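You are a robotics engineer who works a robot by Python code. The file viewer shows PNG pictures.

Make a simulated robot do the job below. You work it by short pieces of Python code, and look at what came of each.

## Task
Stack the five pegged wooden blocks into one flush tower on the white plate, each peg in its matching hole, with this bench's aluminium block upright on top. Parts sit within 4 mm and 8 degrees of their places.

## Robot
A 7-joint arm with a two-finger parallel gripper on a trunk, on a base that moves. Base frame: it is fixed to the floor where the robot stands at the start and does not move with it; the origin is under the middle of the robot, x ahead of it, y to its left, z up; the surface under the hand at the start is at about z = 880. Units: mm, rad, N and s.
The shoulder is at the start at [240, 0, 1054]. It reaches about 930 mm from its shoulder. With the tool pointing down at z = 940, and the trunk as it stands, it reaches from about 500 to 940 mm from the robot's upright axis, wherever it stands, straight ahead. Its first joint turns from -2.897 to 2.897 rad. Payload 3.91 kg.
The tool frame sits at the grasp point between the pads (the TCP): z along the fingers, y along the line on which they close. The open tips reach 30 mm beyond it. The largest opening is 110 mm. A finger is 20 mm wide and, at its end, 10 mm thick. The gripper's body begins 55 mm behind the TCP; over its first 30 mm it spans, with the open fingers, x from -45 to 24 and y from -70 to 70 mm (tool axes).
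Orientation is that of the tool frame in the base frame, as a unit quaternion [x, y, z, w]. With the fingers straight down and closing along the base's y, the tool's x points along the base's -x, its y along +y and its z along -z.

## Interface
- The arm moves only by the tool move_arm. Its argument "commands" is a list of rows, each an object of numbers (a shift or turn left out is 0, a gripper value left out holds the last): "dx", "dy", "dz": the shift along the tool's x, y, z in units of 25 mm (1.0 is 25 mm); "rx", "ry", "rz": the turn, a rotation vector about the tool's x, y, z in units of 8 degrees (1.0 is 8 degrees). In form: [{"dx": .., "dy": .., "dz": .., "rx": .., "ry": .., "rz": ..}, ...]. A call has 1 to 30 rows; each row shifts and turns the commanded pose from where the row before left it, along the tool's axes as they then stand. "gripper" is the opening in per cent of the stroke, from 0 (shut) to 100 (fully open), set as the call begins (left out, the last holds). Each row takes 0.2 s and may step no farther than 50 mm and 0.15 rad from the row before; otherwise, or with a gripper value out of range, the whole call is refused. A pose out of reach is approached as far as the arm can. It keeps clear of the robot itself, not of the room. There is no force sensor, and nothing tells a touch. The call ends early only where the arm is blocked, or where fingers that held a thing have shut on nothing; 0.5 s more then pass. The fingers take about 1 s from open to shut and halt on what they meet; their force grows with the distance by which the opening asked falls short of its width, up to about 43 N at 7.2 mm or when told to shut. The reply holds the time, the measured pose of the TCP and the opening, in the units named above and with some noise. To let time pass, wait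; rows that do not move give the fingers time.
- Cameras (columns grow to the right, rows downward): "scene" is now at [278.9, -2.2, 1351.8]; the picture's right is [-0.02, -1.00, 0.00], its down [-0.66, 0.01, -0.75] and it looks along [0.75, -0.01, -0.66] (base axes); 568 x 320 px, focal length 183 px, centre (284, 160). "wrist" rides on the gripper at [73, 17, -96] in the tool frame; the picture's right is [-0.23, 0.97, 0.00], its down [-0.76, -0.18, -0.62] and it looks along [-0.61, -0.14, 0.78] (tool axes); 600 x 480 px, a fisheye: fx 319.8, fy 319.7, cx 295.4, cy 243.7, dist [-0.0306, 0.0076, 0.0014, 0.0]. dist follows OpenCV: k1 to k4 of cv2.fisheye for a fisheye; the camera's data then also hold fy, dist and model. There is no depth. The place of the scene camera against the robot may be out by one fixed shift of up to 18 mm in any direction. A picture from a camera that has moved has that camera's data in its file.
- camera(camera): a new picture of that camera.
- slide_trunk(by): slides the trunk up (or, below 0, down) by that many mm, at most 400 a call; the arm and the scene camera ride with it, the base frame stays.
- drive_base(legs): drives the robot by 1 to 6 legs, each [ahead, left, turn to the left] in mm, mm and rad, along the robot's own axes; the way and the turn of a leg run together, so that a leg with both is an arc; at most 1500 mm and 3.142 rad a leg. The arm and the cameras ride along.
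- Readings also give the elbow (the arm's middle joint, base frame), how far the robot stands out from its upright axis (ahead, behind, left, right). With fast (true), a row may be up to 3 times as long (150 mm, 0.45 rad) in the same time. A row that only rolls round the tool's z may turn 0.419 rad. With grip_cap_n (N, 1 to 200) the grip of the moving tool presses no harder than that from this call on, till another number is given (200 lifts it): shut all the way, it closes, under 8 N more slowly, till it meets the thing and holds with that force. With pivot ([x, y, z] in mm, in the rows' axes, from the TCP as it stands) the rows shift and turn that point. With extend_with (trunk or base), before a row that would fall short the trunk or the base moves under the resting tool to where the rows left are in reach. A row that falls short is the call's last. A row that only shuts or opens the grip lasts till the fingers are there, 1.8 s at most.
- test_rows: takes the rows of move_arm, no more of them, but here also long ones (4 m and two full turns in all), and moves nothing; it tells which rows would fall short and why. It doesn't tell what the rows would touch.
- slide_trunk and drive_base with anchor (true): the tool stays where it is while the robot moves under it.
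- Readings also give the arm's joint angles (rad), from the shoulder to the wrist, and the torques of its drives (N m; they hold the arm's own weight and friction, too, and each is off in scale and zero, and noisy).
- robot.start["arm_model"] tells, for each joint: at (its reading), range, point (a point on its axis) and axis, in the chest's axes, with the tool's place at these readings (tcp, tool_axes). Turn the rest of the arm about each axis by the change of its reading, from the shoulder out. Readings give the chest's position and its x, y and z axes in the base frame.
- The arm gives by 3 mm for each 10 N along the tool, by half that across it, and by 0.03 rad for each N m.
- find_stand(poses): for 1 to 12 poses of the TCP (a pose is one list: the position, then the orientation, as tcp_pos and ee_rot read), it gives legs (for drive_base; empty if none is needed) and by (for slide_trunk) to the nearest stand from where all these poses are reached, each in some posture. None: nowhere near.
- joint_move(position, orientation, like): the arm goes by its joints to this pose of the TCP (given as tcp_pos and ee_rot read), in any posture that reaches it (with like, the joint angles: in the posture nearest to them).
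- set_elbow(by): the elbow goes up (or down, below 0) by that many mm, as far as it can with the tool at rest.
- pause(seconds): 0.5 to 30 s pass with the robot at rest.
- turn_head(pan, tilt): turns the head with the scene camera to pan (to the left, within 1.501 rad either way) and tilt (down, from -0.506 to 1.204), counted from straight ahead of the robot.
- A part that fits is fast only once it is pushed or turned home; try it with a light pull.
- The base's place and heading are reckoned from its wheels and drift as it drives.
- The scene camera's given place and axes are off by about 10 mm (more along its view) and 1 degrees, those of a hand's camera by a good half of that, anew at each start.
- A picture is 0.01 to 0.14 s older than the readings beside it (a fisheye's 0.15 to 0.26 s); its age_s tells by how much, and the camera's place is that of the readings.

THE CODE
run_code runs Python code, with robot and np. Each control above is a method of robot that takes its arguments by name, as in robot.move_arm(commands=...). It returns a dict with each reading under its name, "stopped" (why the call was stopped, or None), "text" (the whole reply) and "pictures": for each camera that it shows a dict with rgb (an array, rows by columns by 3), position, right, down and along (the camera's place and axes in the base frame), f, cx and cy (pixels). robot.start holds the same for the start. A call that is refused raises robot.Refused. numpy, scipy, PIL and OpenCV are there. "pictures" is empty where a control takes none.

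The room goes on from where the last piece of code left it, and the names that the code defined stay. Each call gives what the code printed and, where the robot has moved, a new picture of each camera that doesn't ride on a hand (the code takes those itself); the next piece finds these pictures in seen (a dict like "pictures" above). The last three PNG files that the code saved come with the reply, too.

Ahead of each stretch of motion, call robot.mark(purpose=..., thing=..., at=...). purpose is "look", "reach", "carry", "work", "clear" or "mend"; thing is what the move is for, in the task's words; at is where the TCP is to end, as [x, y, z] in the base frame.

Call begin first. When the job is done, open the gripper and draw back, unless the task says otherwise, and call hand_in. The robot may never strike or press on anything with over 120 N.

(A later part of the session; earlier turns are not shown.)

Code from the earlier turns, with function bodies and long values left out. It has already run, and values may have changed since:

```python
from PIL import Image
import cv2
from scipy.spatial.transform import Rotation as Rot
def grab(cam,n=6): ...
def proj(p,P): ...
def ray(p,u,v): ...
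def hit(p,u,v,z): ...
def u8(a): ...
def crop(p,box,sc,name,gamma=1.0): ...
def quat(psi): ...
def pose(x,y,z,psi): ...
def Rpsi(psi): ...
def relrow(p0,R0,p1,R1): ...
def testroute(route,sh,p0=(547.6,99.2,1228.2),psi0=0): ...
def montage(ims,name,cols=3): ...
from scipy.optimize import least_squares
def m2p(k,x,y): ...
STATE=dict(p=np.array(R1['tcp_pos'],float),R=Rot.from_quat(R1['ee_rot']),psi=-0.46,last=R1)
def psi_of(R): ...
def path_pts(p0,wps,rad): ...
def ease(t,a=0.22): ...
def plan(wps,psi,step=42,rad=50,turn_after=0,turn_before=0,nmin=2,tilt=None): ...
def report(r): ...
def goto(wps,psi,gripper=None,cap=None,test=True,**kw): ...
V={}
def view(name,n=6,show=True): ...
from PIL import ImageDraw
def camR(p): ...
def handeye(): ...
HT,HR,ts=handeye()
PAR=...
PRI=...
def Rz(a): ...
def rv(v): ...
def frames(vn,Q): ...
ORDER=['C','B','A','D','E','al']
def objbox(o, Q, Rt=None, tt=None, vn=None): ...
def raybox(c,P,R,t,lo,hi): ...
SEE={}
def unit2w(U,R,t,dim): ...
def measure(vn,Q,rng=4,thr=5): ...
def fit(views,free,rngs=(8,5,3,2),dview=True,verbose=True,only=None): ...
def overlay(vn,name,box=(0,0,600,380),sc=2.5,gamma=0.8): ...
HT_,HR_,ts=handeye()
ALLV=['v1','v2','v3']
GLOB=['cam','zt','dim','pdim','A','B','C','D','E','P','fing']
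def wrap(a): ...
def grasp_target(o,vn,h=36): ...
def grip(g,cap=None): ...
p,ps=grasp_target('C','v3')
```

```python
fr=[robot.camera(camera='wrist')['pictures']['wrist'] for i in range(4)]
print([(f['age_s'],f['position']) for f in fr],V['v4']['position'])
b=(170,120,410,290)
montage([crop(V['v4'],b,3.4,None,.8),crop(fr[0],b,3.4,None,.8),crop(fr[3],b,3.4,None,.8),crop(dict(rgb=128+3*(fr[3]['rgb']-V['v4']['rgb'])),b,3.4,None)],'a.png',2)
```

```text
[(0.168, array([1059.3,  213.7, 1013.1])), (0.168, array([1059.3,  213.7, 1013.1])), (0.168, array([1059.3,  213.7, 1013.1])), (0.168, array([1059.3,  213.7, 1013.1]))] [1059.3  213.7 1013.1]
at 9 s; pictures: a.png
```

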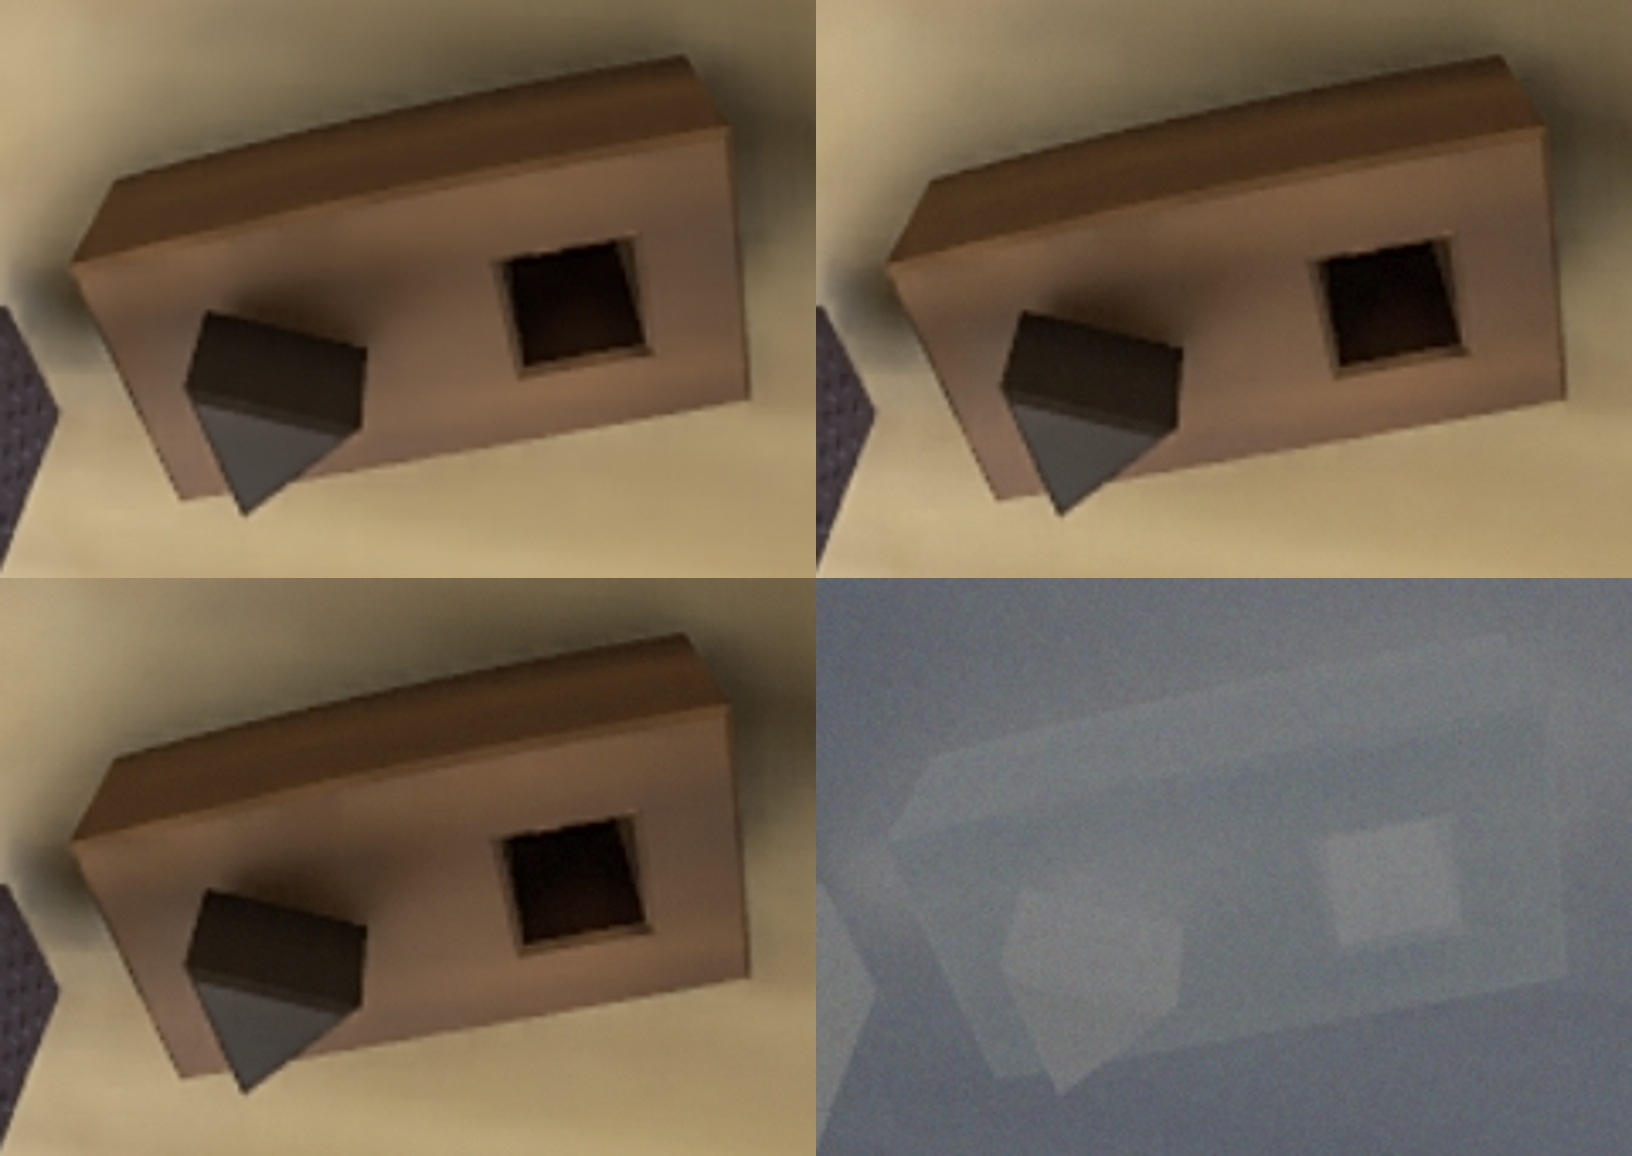

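```python
grip(0,cap=35)
view('v5',show=False);SEE['v5']=['C','B','f+','f-']
overlay('v5','o0.png')
```

```text
t 10.6 stopped None tcp [986.2, 198.7, 916.8] err [ 0.4  1.1 -1.7] roterr deg [ 0.11  0.02 -0.11] width 75.1
  q [0.539, 1.84, -1.637, 1.684, -1.311, 1.477, 0.682] tau [0.46, 17.04, 9.57, -1.82, 0.12, 0.01, -0.03] elbow [801.3, -109.4, 1147.0] chest [383.2, 41.6, 1054.4] [243.2, 39.7, -0.008]
at 11 s; pictures: scene, o0.png
```

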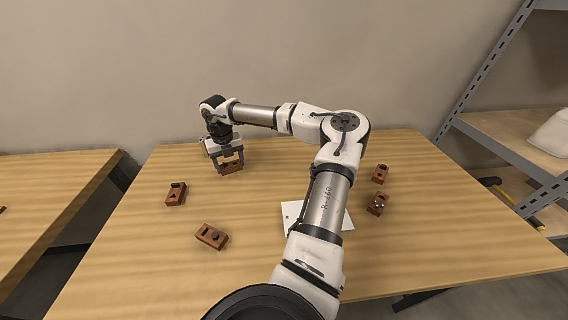

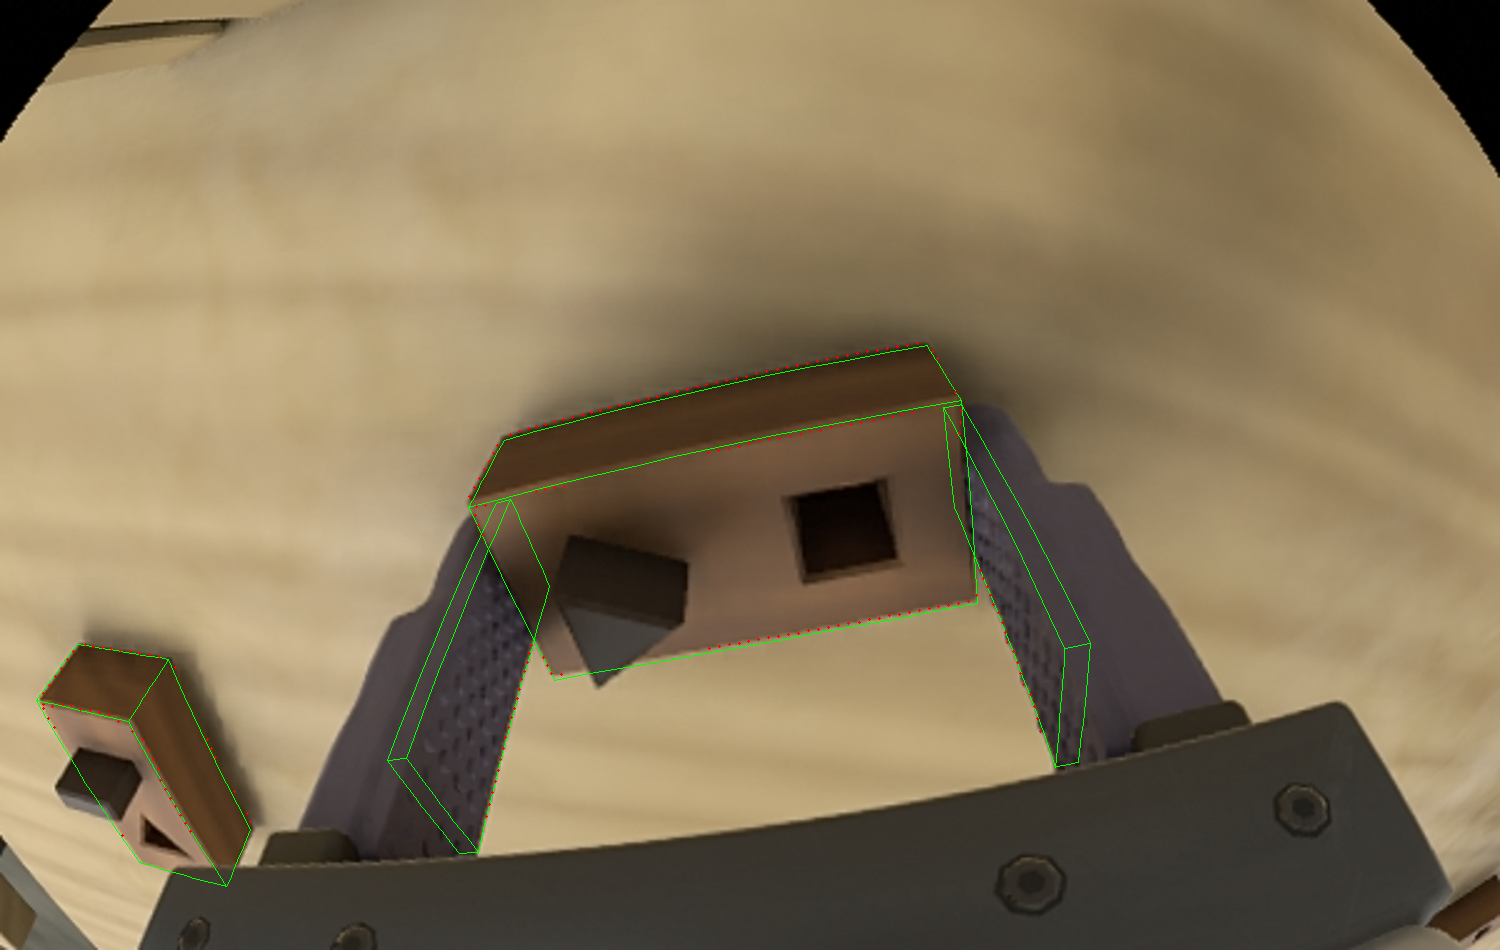

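```python
def goto(wps,psi,gripper=None,cap=None,test=True,settle=1,**kw):
    rows,P,Rs=plan(wps,psi,**kw)
    rows=rows+[dict(dx=0.0)]*min(settle,30-len(rows))
    if test:
        t=robot.test_rows(commands=rows)['text']
        if 'every row is in reach' not in t: raise Exception('NOT MOVED '+t)
    a=dict(commands=rows)
    if gripper is not None: a['gripper']=gripper
    if cap is not None: a['grip_cap_n']=cap
    r=robot.move_arm(**a)
    STATE.update(p=P[-1],R=Rs[-1],psi=psi,last=r);print(len(rows),'rows');report(r)
    if r['stopped']: raise Exception(r['text'])
    return r
robot.mark(purpose='carry',thing='wooden block with the square hole',at=[781,-78,929])
goto([(985.8,197.6,1000),(803,-60,990)],4.4,turn_after=35,rad=45)
view('v6',show=False)
PAR['C_h']=np.array([0,0,-90,-36,0,0.]);SEE['v6']=['C_h','P','E','D']
overlay('v6','o0.png')
```

```text
29 rows
t 16.5 stopped None tcp [802.4, -59.6, 988.3] err [-0.6  0.4 -1.7] roterr deg [-0.1  -0.35  0.19] width 75.1
  q [1.487, 1.766, -1.22, 2.286, -1.196, 1.693, -2.367] tau [0.89, 12.33, 7.55, -2.42, 0.06, 0.05, -0.05] elbow [543.8, -308.6, 1132.6] chest [384.0, 42.3, 1052.7] [243.2, 39.7, -0.008]
at 17 s; pictures: scene, o0.png
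```

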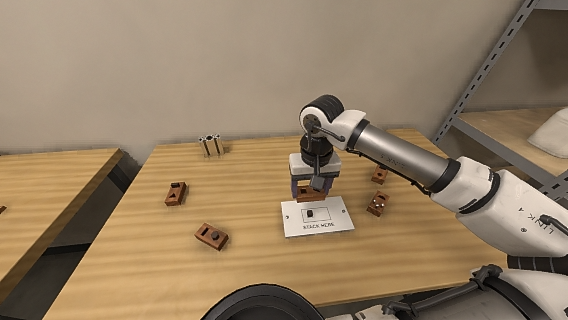

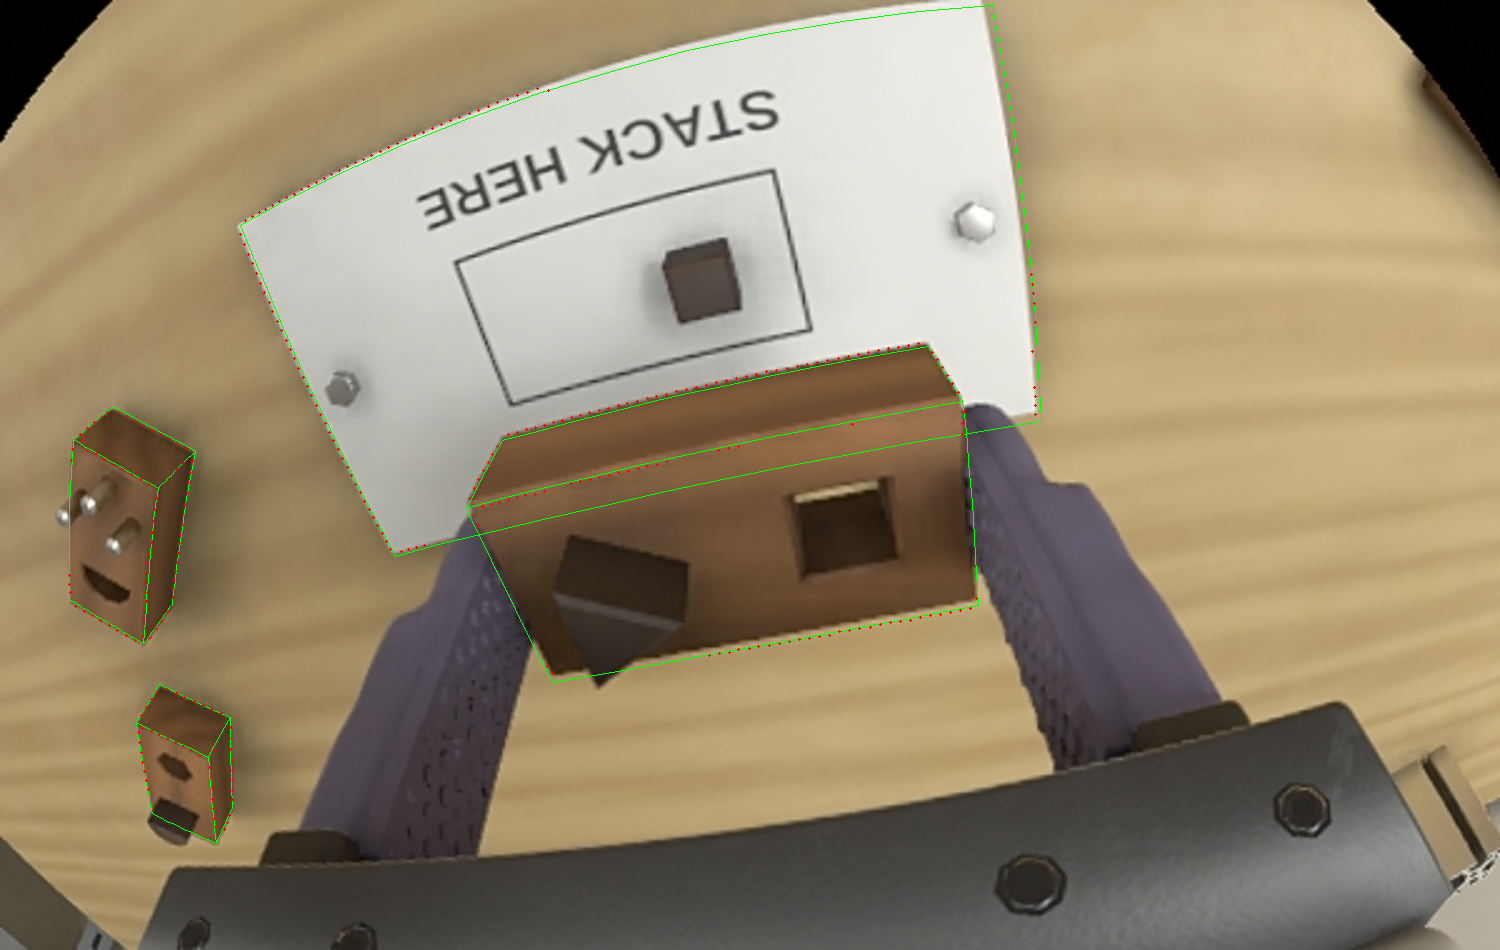

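```python
import inspect
CH=0.8
_measure=measure
def measure(vn,Q,rng=4,thr=5):
    out=_measure(vn,Q,rng+0.7,thr);c,Rt,tt=frames(vn,Q)
    for o,m in out.items():
        if o[0] not in 'ABCDE':continue
        R,t,dim=objbox(o,Q,Rt,tt,vn);cl=(c['position']-t)@R-np.array([0,0,dim[2]/2])
        for row in m:
            U=row[:3]
            if abs(U[2])<1: continue
            k=0 if abs(U[0])==1 else 1;d=cl-U*dim/2;a=d[k]*U[k];b=d[2]*U[2]
            if a>0 and b>0: U[2]*=1-2*CH/dim[2];row[7]*=0.5
            elif (b>0 and b>-a) or (b<0 and -b>a): U[2]*=1-2*CH/dim[2]
            else: U[k]*=1-2*CH/dim[k]
    return out
ONT={}
def extra(Q,views):
    rs=[]
    for vn,o in ONT.items():
        if vn in views:
            c,Rt,tt=frames(vn,Q);R,t,dim=objbox(o,Q,Rt,tt,vn)
            rs+= [(t[2]-Q['zt'][0])/0.2,R[0,2]/0.003,R[1,2]/0.003]
    return np.array(rs)
DSV={'v2':np.array([1,1,1.5,.12,.12,.7]),'v3':np.array([.7,.7,2.5,.12,.12,.5]),'v4':np.array([.7,.7,2.5,.12,.12,.3]),'v1':np.array([.7,.7,.7,.12,.12,.2])}
DS=np.array([.6,.6,.6,.12,.12,.15])
def fit(views,free,rngs=(8,5,3,2),dview=True,verbose=True,only=None):
    keys=list(free)
    for vn in (views if dview is True else (dview or [])):
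        PAR.setdefault('d_'+vn,np.zeros(6));PRI['d_'+vn]=(np.zeros(6),DSV.get(vn,DS));keys.append('d_'+vn)
    sz=np.cumsum([0]+[len(PAR[k]) for k in keys])
    def un(x):
        Q=dict(PAR)
        for i,k in enumerate(keys):Q[k]=x[sz[i]:sz[i+1]]
        return Q
    for rg in rngs:
        M={vn:{o:m for o,m in measure(vn,PAR,rg).items() if only is None or o in only} for vn in views};x0=np.concatenate([PAR[k] for k in keys]).astype(float)
        def F(x,det=False):
            Q=un(x);rs=[];dd={}
            for vn in views:
                c,Rt,tt=frames(vn,Q)
                for o,m in M[vn].items():
                    e=((proj(c,unit2w(m[:,:3],*objbox(o,Q,Rt,tt,vn)))-m[:,3:5])*m[:,5:7]).sum(1);dd[vn,o]=e
                    e=e/0.4;rs.append(np.sign(e)*np.sqrt(np.log1p(e*e/(rg/2)**2))*(rg/2)*m[:,7]*0.7)
            for k in keys:
                if k in PRI: rs.append((Q[k]-PRI[k][0])/PRI[k][1])
            rs.append((x-x0)/30);rs.append(extra(Q,views))
            return dd if det else np.concatenate(rs)
        so=least_squares(lambda d:F(x0+d),np.zeros_like(x0),method='trf',x_scale=1.0,max_nfev=14,ftol=1e-5,jac='2-point');PAR.update(un(x0+so.x))
    if verbose:
        sd=np.sqrt(np.diag(np.linalg.inv(so.jac.T@so.jac)));print('cost',round(so.cost,1))
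        for i,k in enumerate(keys):
            if k[:2]!='d_' or k[2:] in views[-6:]: print(k,PAR[k].round(2),'+-',sd[sz[i]:sz[i+1]].round(2))
        print({f'{a}:{b}':(len(e),round(float(np.median(np.abs(e))),2)) for (a,b),e in F(x0+so.x,True).items() if a in views[-2:]})
    return M
import time
SEE['v4']=['C','B'];SEE['v5']=['C_h','B'];ONT['v5']='C_h';PAR['d_v4']=np.array([0,0,2.5,0,0,0]);SEE['v2']=['A','B','C','P'];SEE['v3']=['C','B','f+','f-']
ALLV=['v1','v2','v3','v4','v5','v6'];GLOB.append('C_h')
t0=time.time();fit(ALLV,GLOB,rngs=(5,3,2,1.5));print(time.time()-t0)
def rectify(vn,o,zl,half=(45,26),sc=12,gamma=.6,grid=True):
    c,Rt,tt=frames(vn,PAR);R,t,dim=objbox(o,PAR,Rt,tt,vn)
    xs=(np.arange(2*half[0]*sc)+.5)/sc-half[0];ys=half[1]-(np.arange(2*half[1]*sc)+.5)/sc;X,Y=np.meshgrid(xs,ys)
    uv=proj(c,np.stack([X,Y,np.full_like(X,dim[2]+zl)],-1)@R.T+t)-0.5
    im=cv2.remap(V[vn]['rgb'].astype(np.float32),uv[...,0].astype(np.float32),uv[...,1].astype(np.float32),cv2.INTER_CUBIC)
    im=Image.fromarray(u8(255*(np.clip(im,0,255)/255)**gamma));d=ImageDraw.Draw(im)
    if grid:
        for x in range(-(half[0]//5)*5,half[0]+1,5):
            for y in range(-(half[1]//5)*5,half[1]+1,5):
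                a,b=(x+half[0])*sc,(half[1]-y)*sc;d.ellipse([a-1.5,b-1.5,a+1,b+1],fill=(255,0,0) if x==0 or y==0 else (0,200,255))
    return im
montage([rectify('v6','P',0),rectify('v6','P',12),rectify('v6','C_h',0),rectify('v6','C_h',12)],'a.png',2)
overlay('v6','o1.png')
```

```text
cost 52.6
cam [ 1.12 -0.64  9.02  0.24 -0.04  0.22] +- [0.27 0.52 0.97 0.08 0.1  0.06]
zt [878.9] +- [1.]
dim [75.64 37.68 24.66] +- [0.22 0.13 0.13]
pdim [189.1  109.29  11.05] +- [0.53 0.32 0.35]
A [ 726.46  201.86 -117.43] +- [0.59 0.62 0.43]
B [870.77 349.64   5.38] +- [0.61 0.73 0.27]
C [985.64 197.15 115.2 ] +- [0.48 0.42 0.14]
D [ 932.36 -332.97  -36.4 ] +- [1.02 1.24 0.41]
E [ 811.84 -275.03  137.86] +- [0.88 1.04 0.29]
P [780.84 -80.24  94.64] +- [0.61 0.61 0.12]
fing [ 0.07  9.97 29.96] +- [0.38 0.44 0.5 ]
C_h [  0.3   -0.11 -89.99 -38.91   0.2    0.03] +- [0.45 0.14 0.13 0.91 0.16 0.14]
d_v1 [-0.64 -0.01 -0.3   0.06  0.12  0.15] +- [0.59 0.56 0.58 0.08 0.09 0.09]
d_v2 [-0.78  0.25  1.32 -0.01  0.09  0.79] +- [0.58 0.6  0.59 0.09 0.09 0.09]
d_v3 [ 0.84 -0.4  -0.69  0.02 -0.03  0.  ] +- [0.45 0.45 0.49 0.09 0.1  0.11]
d_v4 [-0.3   0.16  2.03 -0.04 -0.03 -0.03] +- [0.43 0.43 0.49 0.08 0.1  0.1 ]
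d_v5 [-0.16  0.16 -0.12  0.07  0.01 -0.  ] +- [0.5  0.51 0.45 0.09 0.1  0.12]
d_v6 [ 0.52 -0.06  0.07  0.06 -0.04 -0.25] +- [0.52 0.51 0.45 0.09 0.09 0.1 ]
{'v5:C_h': (141, 0.1), 'v5:B': (49, 0.23), 'v6:C_h': (144, 0.08), 'v6:P': (143, 0.05), 'v6:E': (74, 0.1), 'v6:D': (47, 0.07)}
4.696787118911743
at 17 s; pictures: o1.png
```

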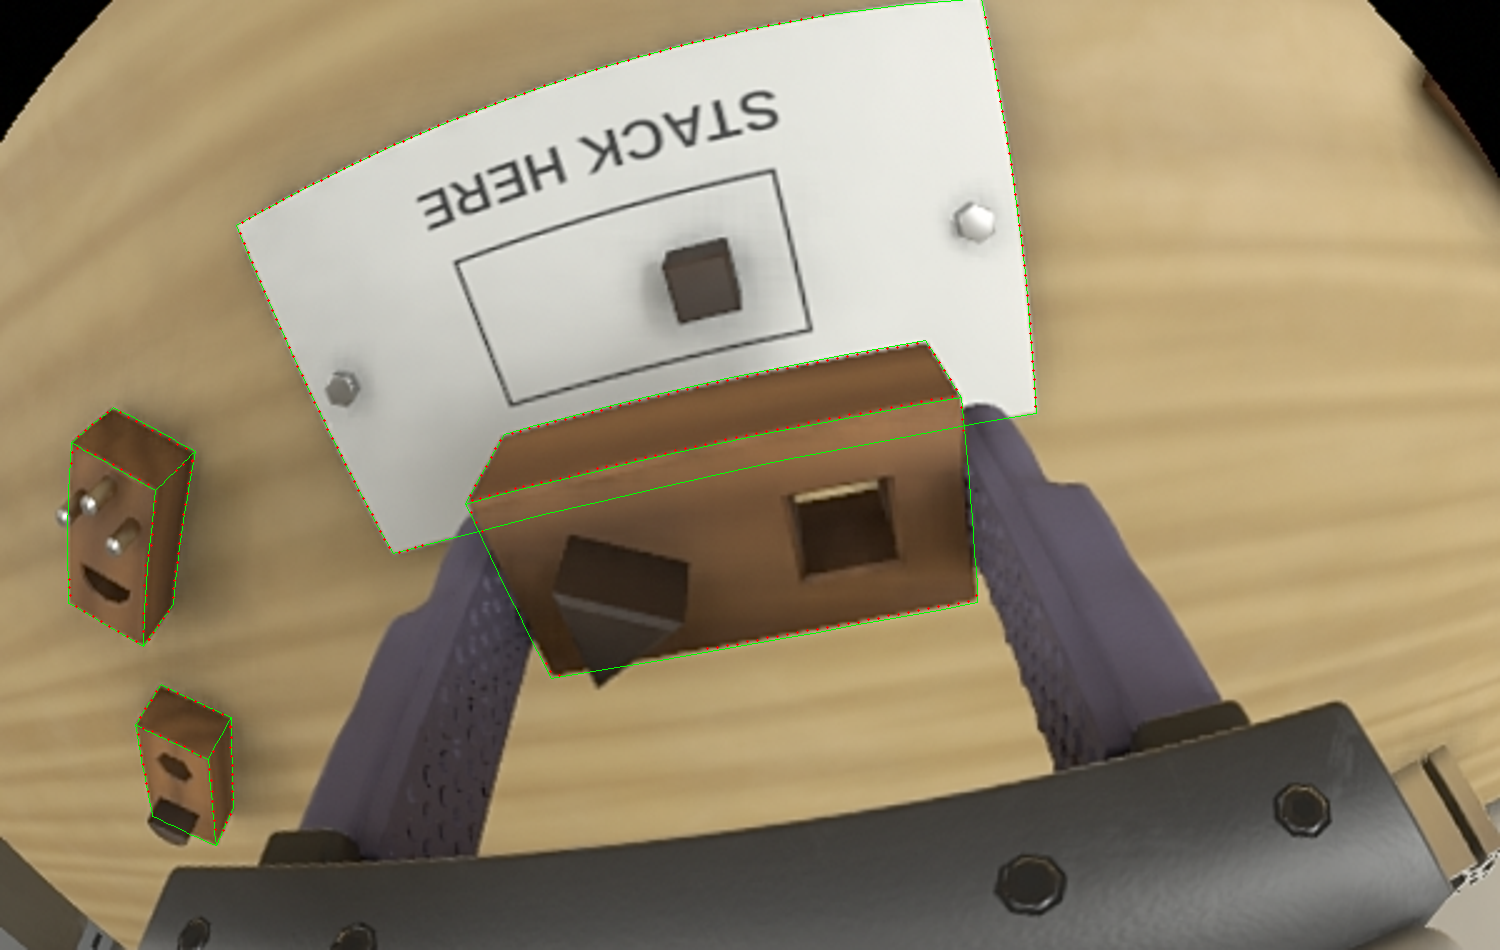

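View /workdir/runs/start0/a.png

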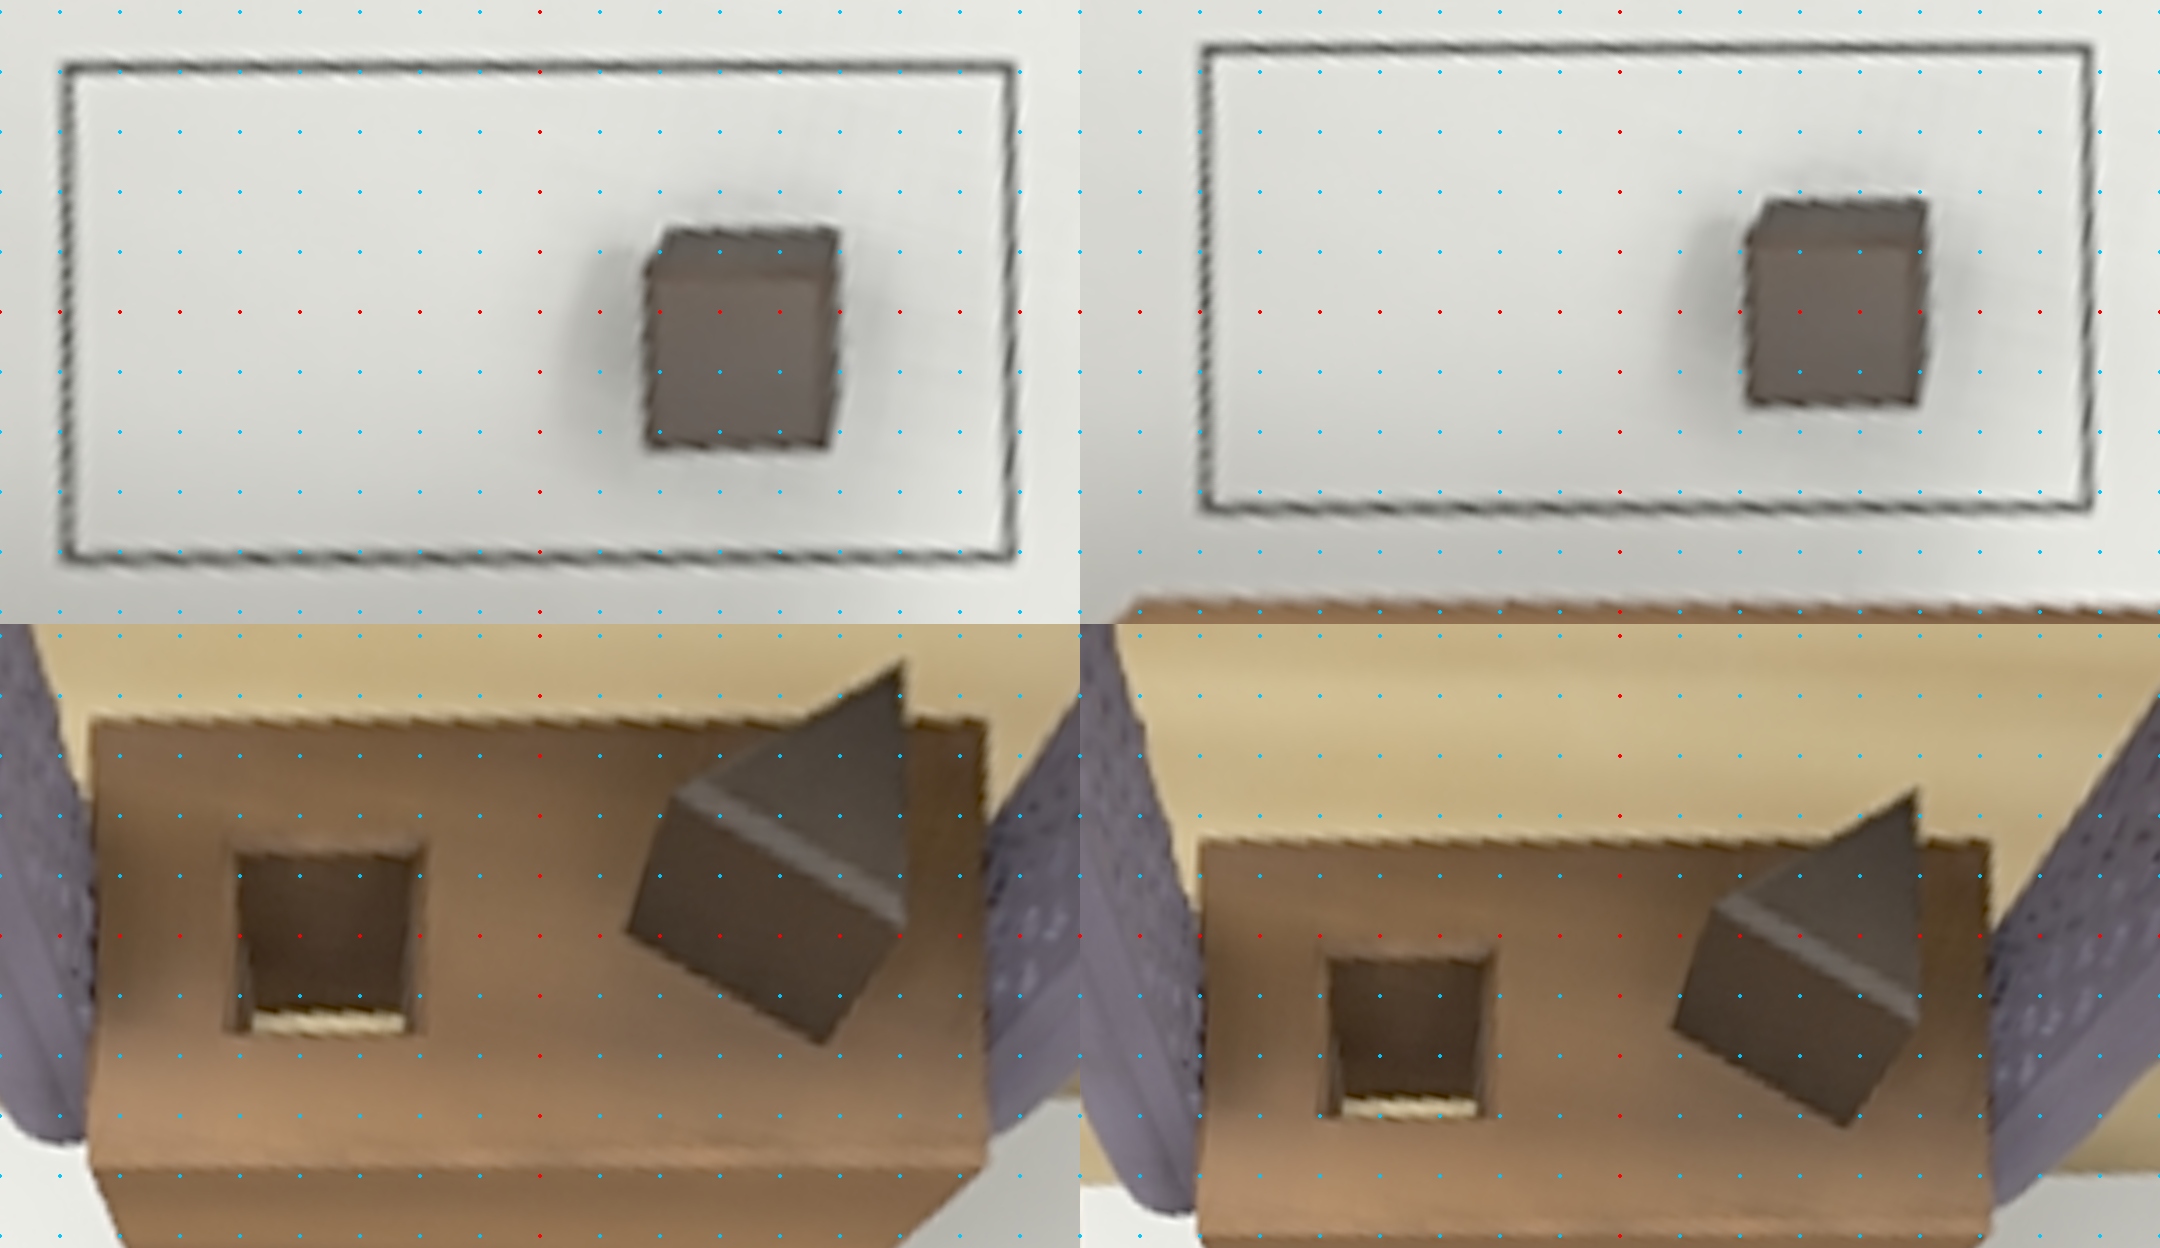

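```python
def seat_z(b): return PAR['zt'][0]+PAR['pdim'][2]+ORDER.index(b)*PAR['dim'][2]
def place_target(o,vn,xy,yaw,z,usetilt=True):
    c,Rt,tt=frames(vn,PAR);R,t,dim=objbox(o,PAR,Rt,tt,vn)
    dR=Rot.from_matrix(Rz(yaw)@R.T);v=dR.as_rotvec();des=np.array([xy[0],xy[1],z])
    print('block at',t.round(2),'to go',(des-t).round(2),'turn',np.degrees(v).round(2))
    if not usetilt: dR=Rot.from_rotvec([0,0,v[2]])
    tn=des+dR.apply(tt-t);Rn=dR*STATE['R'];psi=STATE['psi']+wrap(psi_of(Rn)-STATE['psi'])
    return STATE['p']+tn-tt,psi,(Rn*Rpsi(psi).inv()).as_rotvec()
p,ps,tl=place_target('C_h','v6',PAR['P'][:2],PAR['P'][2]-180,seat_z('C')+19);print(p,ps,np.degrees(tl))
goto([p+[3,3,14],p],ps,tilt=tl,step=20,rad=14)
view('v7',show=False);SEE['v7']=['C_h','P','E'];ALLV.append('v7')
fit(ALLV,GLOB,rngs=(5,2,1.5));overlay('v7','o1.png')
print(place_target('C_h','v7',PAR['P'][:2],PAR['P'][2]-180,seat_z('C')))
```

```text
block at [803.28 -59.34 949.62] to go [-22.44 -20.9  -40.67] turn [-0.16  0.28  0.43]
[780.75464261 -80.7966424  949.33436327] 4.825627316868628 [-0.15896609  0.28325852 -0.00034718]
5 rows
t 17.9 stopped None tcp [779.5, -81.6, 948.1] err [-1.3 -0.8 -1.2] roterr deg [ 0.26 -0.05  0.1 ] width 75.1
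  q [1.585, 1.693, -1.295, 2.367, -1.285, 1.676, -2.421] tau [0.42, 12.25, 7.37, -1.99, 0.04, -0.03, -0.03] elbow [512.5, -314.5, 1106.7] chest [384.1, 42.2, 1052.7] [243.2, 39.7, -0.008]
cost 64.3
cam [ 0.95 -0.76  8.61  0.2   0.02  0.2 ] +- [0.26 0.51 0.94 0.07 0.09 0.06]
zt [879.49] +- [0.96]
dim [75.6  37.67 24.6 ] +- [0.2  0.12 0.11]
pdim [188.93 109.17  11.16] +- [0.47 0.29 0.33]
A [ 726.83  201.74 -117.45] +- [0.53 0.59 0.42]
B [871.1  349.46   5.37] +- [0.58 0.7  0.27]
C [985.95 197.19 115.23] +- [0.45 0.41 0.13]
D [ 932.58 -332.93  -36.43] +- [0.88 1.06 0.41]
E [ 812.05 -274.8   137.83] +- [0.76 0.84 0.21]
P [781.2  -80.13  94.61] +- [0.52 0.47 0.11]
fing [ 0.21  9.9  29.97] +- [0.37 0.44 0.5 ]
C_h [  0.01  -0.08 -89.95 -38.54   0.2    0.03] +- [0.42 0.13 0.12 0.89 0.15 0.13]
d_v2 [-0.69  0.2   1.4  -0.01  0.08  0.76] +- [0.57 0.59 0.57 0.08 0.09 0.08]
d_v3 [ 0.89 -0.45 -0.52  0.02 -0.03 -0.  ] +- [0.44 0.44 0.45 0.09 0.1  0.1 ]
d_v4 [-0.28  0.07  2.2  -0.03 -0.03 -0.04] +- [0.43 0.42 0.43 0.08 0.1  0.1 ]
d_v5 [-0.14  0.15  0.07  0.07  0.01 -0.  ] +- [0.5  0.51 0.41 0.09 0.1  0.12]
d_v6 [ 1.02 -0.03  0.32  0.08 -0.08 -0.33] +- [0.43 0.42 0.37 0.08 0.09 0.08]
d_v7 [-0.73  0.14 -0.47 -0.02  0.05  0.24] +- [0.44 0.43 0.36 0.08 0.1  0.08]
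{'v6:C_h': (143, 0.09), 'v6:P': (143, 0.06), 'v6:E': (74, 0.1), 'v6:D': (46, 0.08), 'v7:C_h': (143, 0.07), 'v7:P': (163, 0.07), 'v7:E': (74, 0.1)}
block at [780.25 -81.27 909.77] to go [  0.95   1.14 -19.11] turn [-0.11 -0.33 -0.42]
(array([781.48420423, -79.58739058, 930.22277571]), np.float64(4.403445283273351), array([-0.00467139, -0.00074037,  0.00000089]))
at 18 s; pictures: scene, o1.png
```

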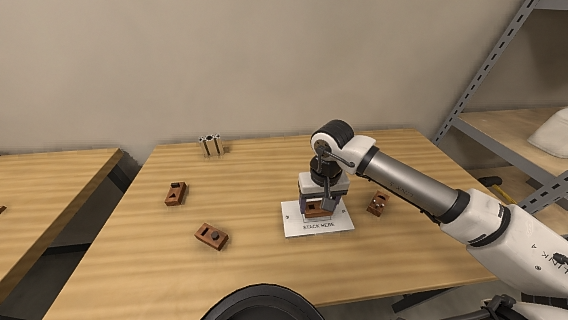

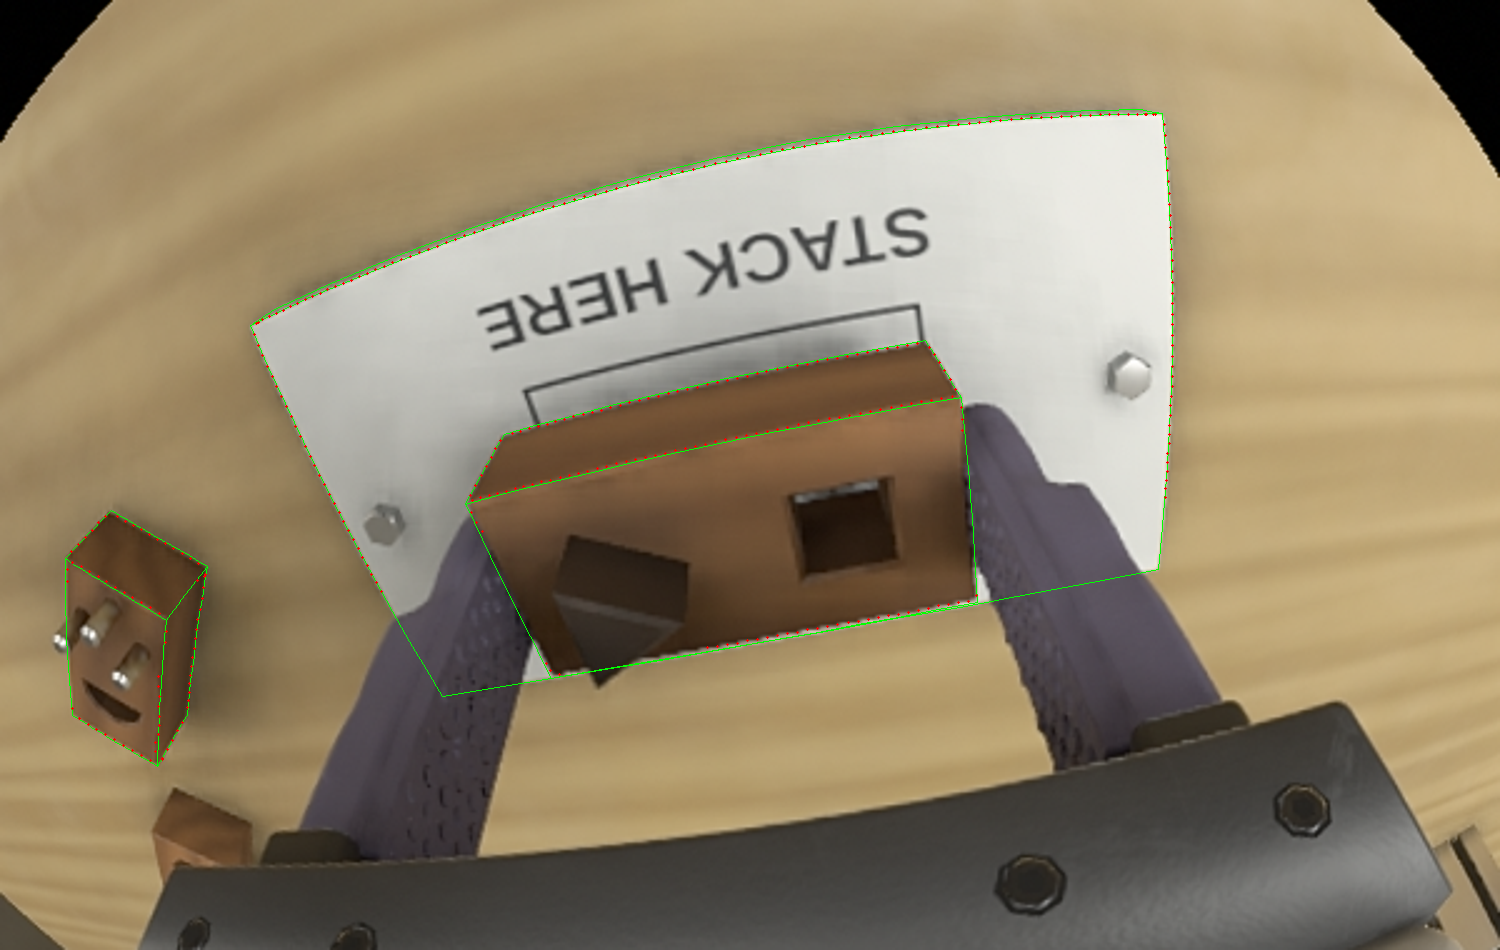

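```python
def insert(o,vn,xy,yaw,z,gain=0.9,rgain=0.7,extra_down=0.7,first=2.5,step=4.5):
    p,ps,tl=place_target(o,vn,xy,yaw,z);p0=STATE['p'];R0=STATE['R']
    p[:2]=p0[:2]+gain*(p[:2]-p0[:2]);p[2]-=extra_down
    Rn=Rot.from_rotvec(rgain*(Rot.from_rotvec(tl)*Rpsi(ps)*R0.inv()).as_rotvec())*R0
    p1=np.r_[p[:2],p0[2]-first];rows=[relrow(p0,R0,p1,Rn)];n=int(np.ceil((p1[2]-p[2])/step))
    rows+=[relrow(p1,Rn,p1+(p-p1)/n,Rn)]*n+[dict(dx=0.0)]
    r=robot.move_arm(commands=rows)
    STATE.update(p=p,R=Rn,psi=STATE['psi']+wrap(psi_of(Rn)-STATE['psi']),last=r);report(r)
    if r['stopped']: raise Exception(r['text'])
insert('C_h','v7',PAR['P'][:2],PAR['P'][2]-180,seat_z('C'))
view('v8',show=False);PAR['C_h2']=PAR['C_h'].copy();SEE['v8']=['C_h2','P','E']
fit(['v8'],['C_h2'],rngs=(5,2,1.5));overlay('v8','o1.png')
place_target('C_h2','v8',PAR['P'][:2],PAR['P'][2]-180,seat_z('C'));
```

```text
block at [780.25 -81.27 909.77] to go [  0.95   1.14 -19.11] turn [-0.11 -0.33 -0.42]
t 19.4 stopped None tcp [780.5, -78.7, 930.3] err [-0.9  1.   0.8] roterr deg [0.23 0.17 0.4 ] width 75.1
  q [1.58, 1.672, -1.346, 2.381, -1.335, 1.653, -2.412] tau [0.42, 12.67, 7.34, -1.28, 0.22, -0.06, -0.03] elbow [512.1, -316.3, 1098.9] chest [383.9, 42.3, 1052.8] [243.2, 39.8, -0.008]
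cost 11.5
C_h2 [ -0.    -0.05 -89.91 -38.47   0.29  -0.01] +- [0.09 0.1  0.17 0.14 0.33 0.19]
d_v8 [-0.83  0.64 -0.65  0.05  0.01  0.15] +- [0.13 0.19 0.11 0.05 0.06 0.02]
{'v8:C_h2': (143, 0.07), 'v8:P': (224, 0.08), 'v8:E': (73, 0.08)}
block at [781.39 -79.74 891.49] to go [-0.19 -0.39 -0.84] turn [-0.2  -0.19 -0.45]
at 19 s; pictures: scene, o1.png
```

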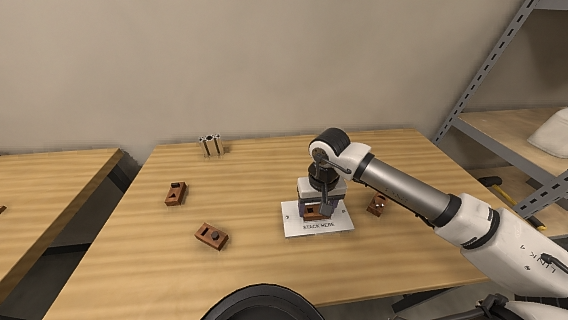

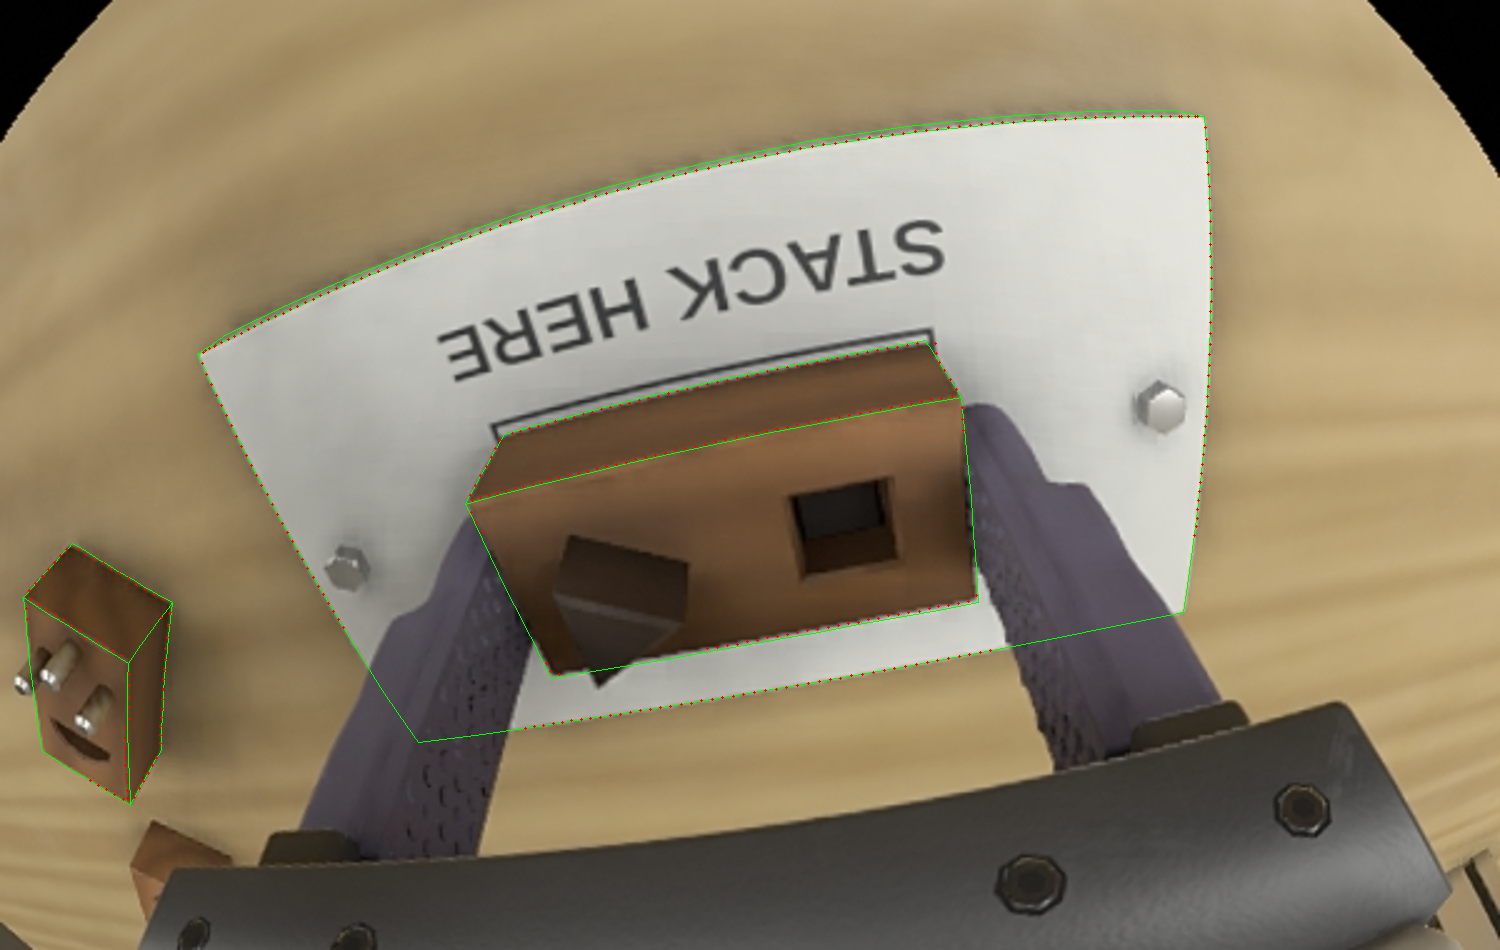

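```python
robot.mark(purpose='clear',thing='wooden block with the square hole',at=[781,-80,930])
grip(90)
view('v9',show=False);PAR['C_s']=np.array([781.3,-79.8,-85.0]);SEE['v9']=['C_s','P','E']
ALLV+=['v9'];GLOB.append('C_s')
fit(ALLV,GLOB,rngs=(4,1.5));overlay('v9','o0.png')
b=PAR['B'];zt=PAR['zt'][0]
robot.mark(purpose='reach',thing='wooden block with the triangular hole',at=[round(b[0]),round(b[1]),918])
p=STATE['p']
goto([(p[0],p[1],1010),(b[0],b[1],1000),(b[0],b[1],958)],b[2]-90,turn_after=45,turn_before=15,rad=40)
view('v10',show=False);SEE['v10']=['B','A'];ALLV.append('v10')
fit(ALLV,GLOB,rngs=(5,1.5),verbose=False);overlay('v10','o1.png');print(PAR['B'],PAR['d_v10'],grasp_target('B','v10',37))
```

```text
t 20.1 stopped None tcp [782.0, -78.9, 928.6] err [ 0.6  0.8 -0.9] roterr deg [0.23 0.17 0.4 ] width 98.6
  q [1.581, 1.672, -1.349, 2.382, -1.339, 1.651, -2.41] tau [0.24, 12.46, 7.44, -1.71, 0.18, 0.05, -0.04] elbow [512.8, -315.2, 1099.5] chest [384.0, 42.2, 1052.7] [242.8, 41.6, -0.007]
cost 81.7
cam [ 0.88 -0.75  8.36  0.2   0.05  0.19] +- [0.24 0.51 0.92 0.07 0.09 0.06]
zt [879.28] +- [0.94]
dim [75.86 37.8  24.66] +- [0.17 0.1  0.1 ]
pdim [188.73 108.98  11.68] +- [0.42 0.24 0.25]
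A [ 726.38  201.69 -117.43] +- [0.49 0.57 0.43]
B [870.83 349.72   5.42] +- [0.56 0.68 0.27]
C [985.94 197.14 115.23] +- [0.44 0.4  0.13]
D [ 932.82 -333.51  -36.5 ] +- [0.82 0.95 0.4 ]
E [ 812.08 -275.31  137.77] +- [0.7  0.73 0.18]
P [780.97 -80.2   94.6 ] +- [0.47 0.39 0.1 ]
fing [ 0.3   9.87 29.97] +- [0.36 0.44 0.5 ]
C_h [  0.08  -0.12 -89.93 -38.76   0.2    0.04] +- [0.41 0.13 0.12 0.88 0.14 0.12]
C_s [781.58 -79.94 -85.06] +- [0.47 0.39 0.13]
d_v3 [ 0.92 -0.44 -0.37  0.   -0.05 -0.01] +- [0.44 0.44 0.41 0.09 0.1  0.1 ]
d_v4 [-0.23  0.04  2.21 -0.04 -0.04 -0.05] +- [0.43 0.41 0.39 0.08 0.09 0.09]
d_v5 [-0.07  0.11  0.07  0.06  0.01 -0.01] +- [0.5  0.51 0.38 0.09 0.1  0.12]
d_v6 [ 1.04 -0.05  0.23  0.06 -0.08 -0.35] +- [0.39 0.37 0.32 0.07 0.09 0.07]
d_v7 [-0.7   0.08 -0.52 -0.02  0.04  0.2 ] +- [0.38 0.38 0.31 0.07 0.09 0.07]
d_v9 [-0.02  0.3  -0.01 -0.02 -0.02  0.09] +- [0.37 0.37 0.32 0.06 0.08 0.07]
{'v7:C_h': (143, 0.06), 'v7:P': (163, 0.07), 'v7:E': (74, 0.1), 'v9:C_s': (175, 0.08), 'v9:P': (227, 0.07), 'v9:E': (73, 0.09)}
18 rows
t 23.9 stopped None tcp [869.8, 351.7, 957.5] err [-1.   2.  -0.5] roterr deg [ 0.33 -0.15  0.1 ] width 98.6
  q [0.237, 1.883, -1.543, 1.782, -1.262, 1.527, -0.133] tau [0.37, 16.11, 9.26, -2.33, 0.03, -0.09, -0.07] elbow [825.6, -9.1, 1167.1] chest [383.1, 41.8, 1054.3] [242.7, 41.6, -0.007]
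[871.42663544 350.5725424    5.27116206] [-0.77928934 -0.73808879  0.66183608 -0.07807025  0.07935885 -0.02588686] (array([872.39615228, 348.27123532, 915.07917813]), np.float64(-84.74417657315007))
at 24 s; pictures: scene, o0.png, o1.png
```

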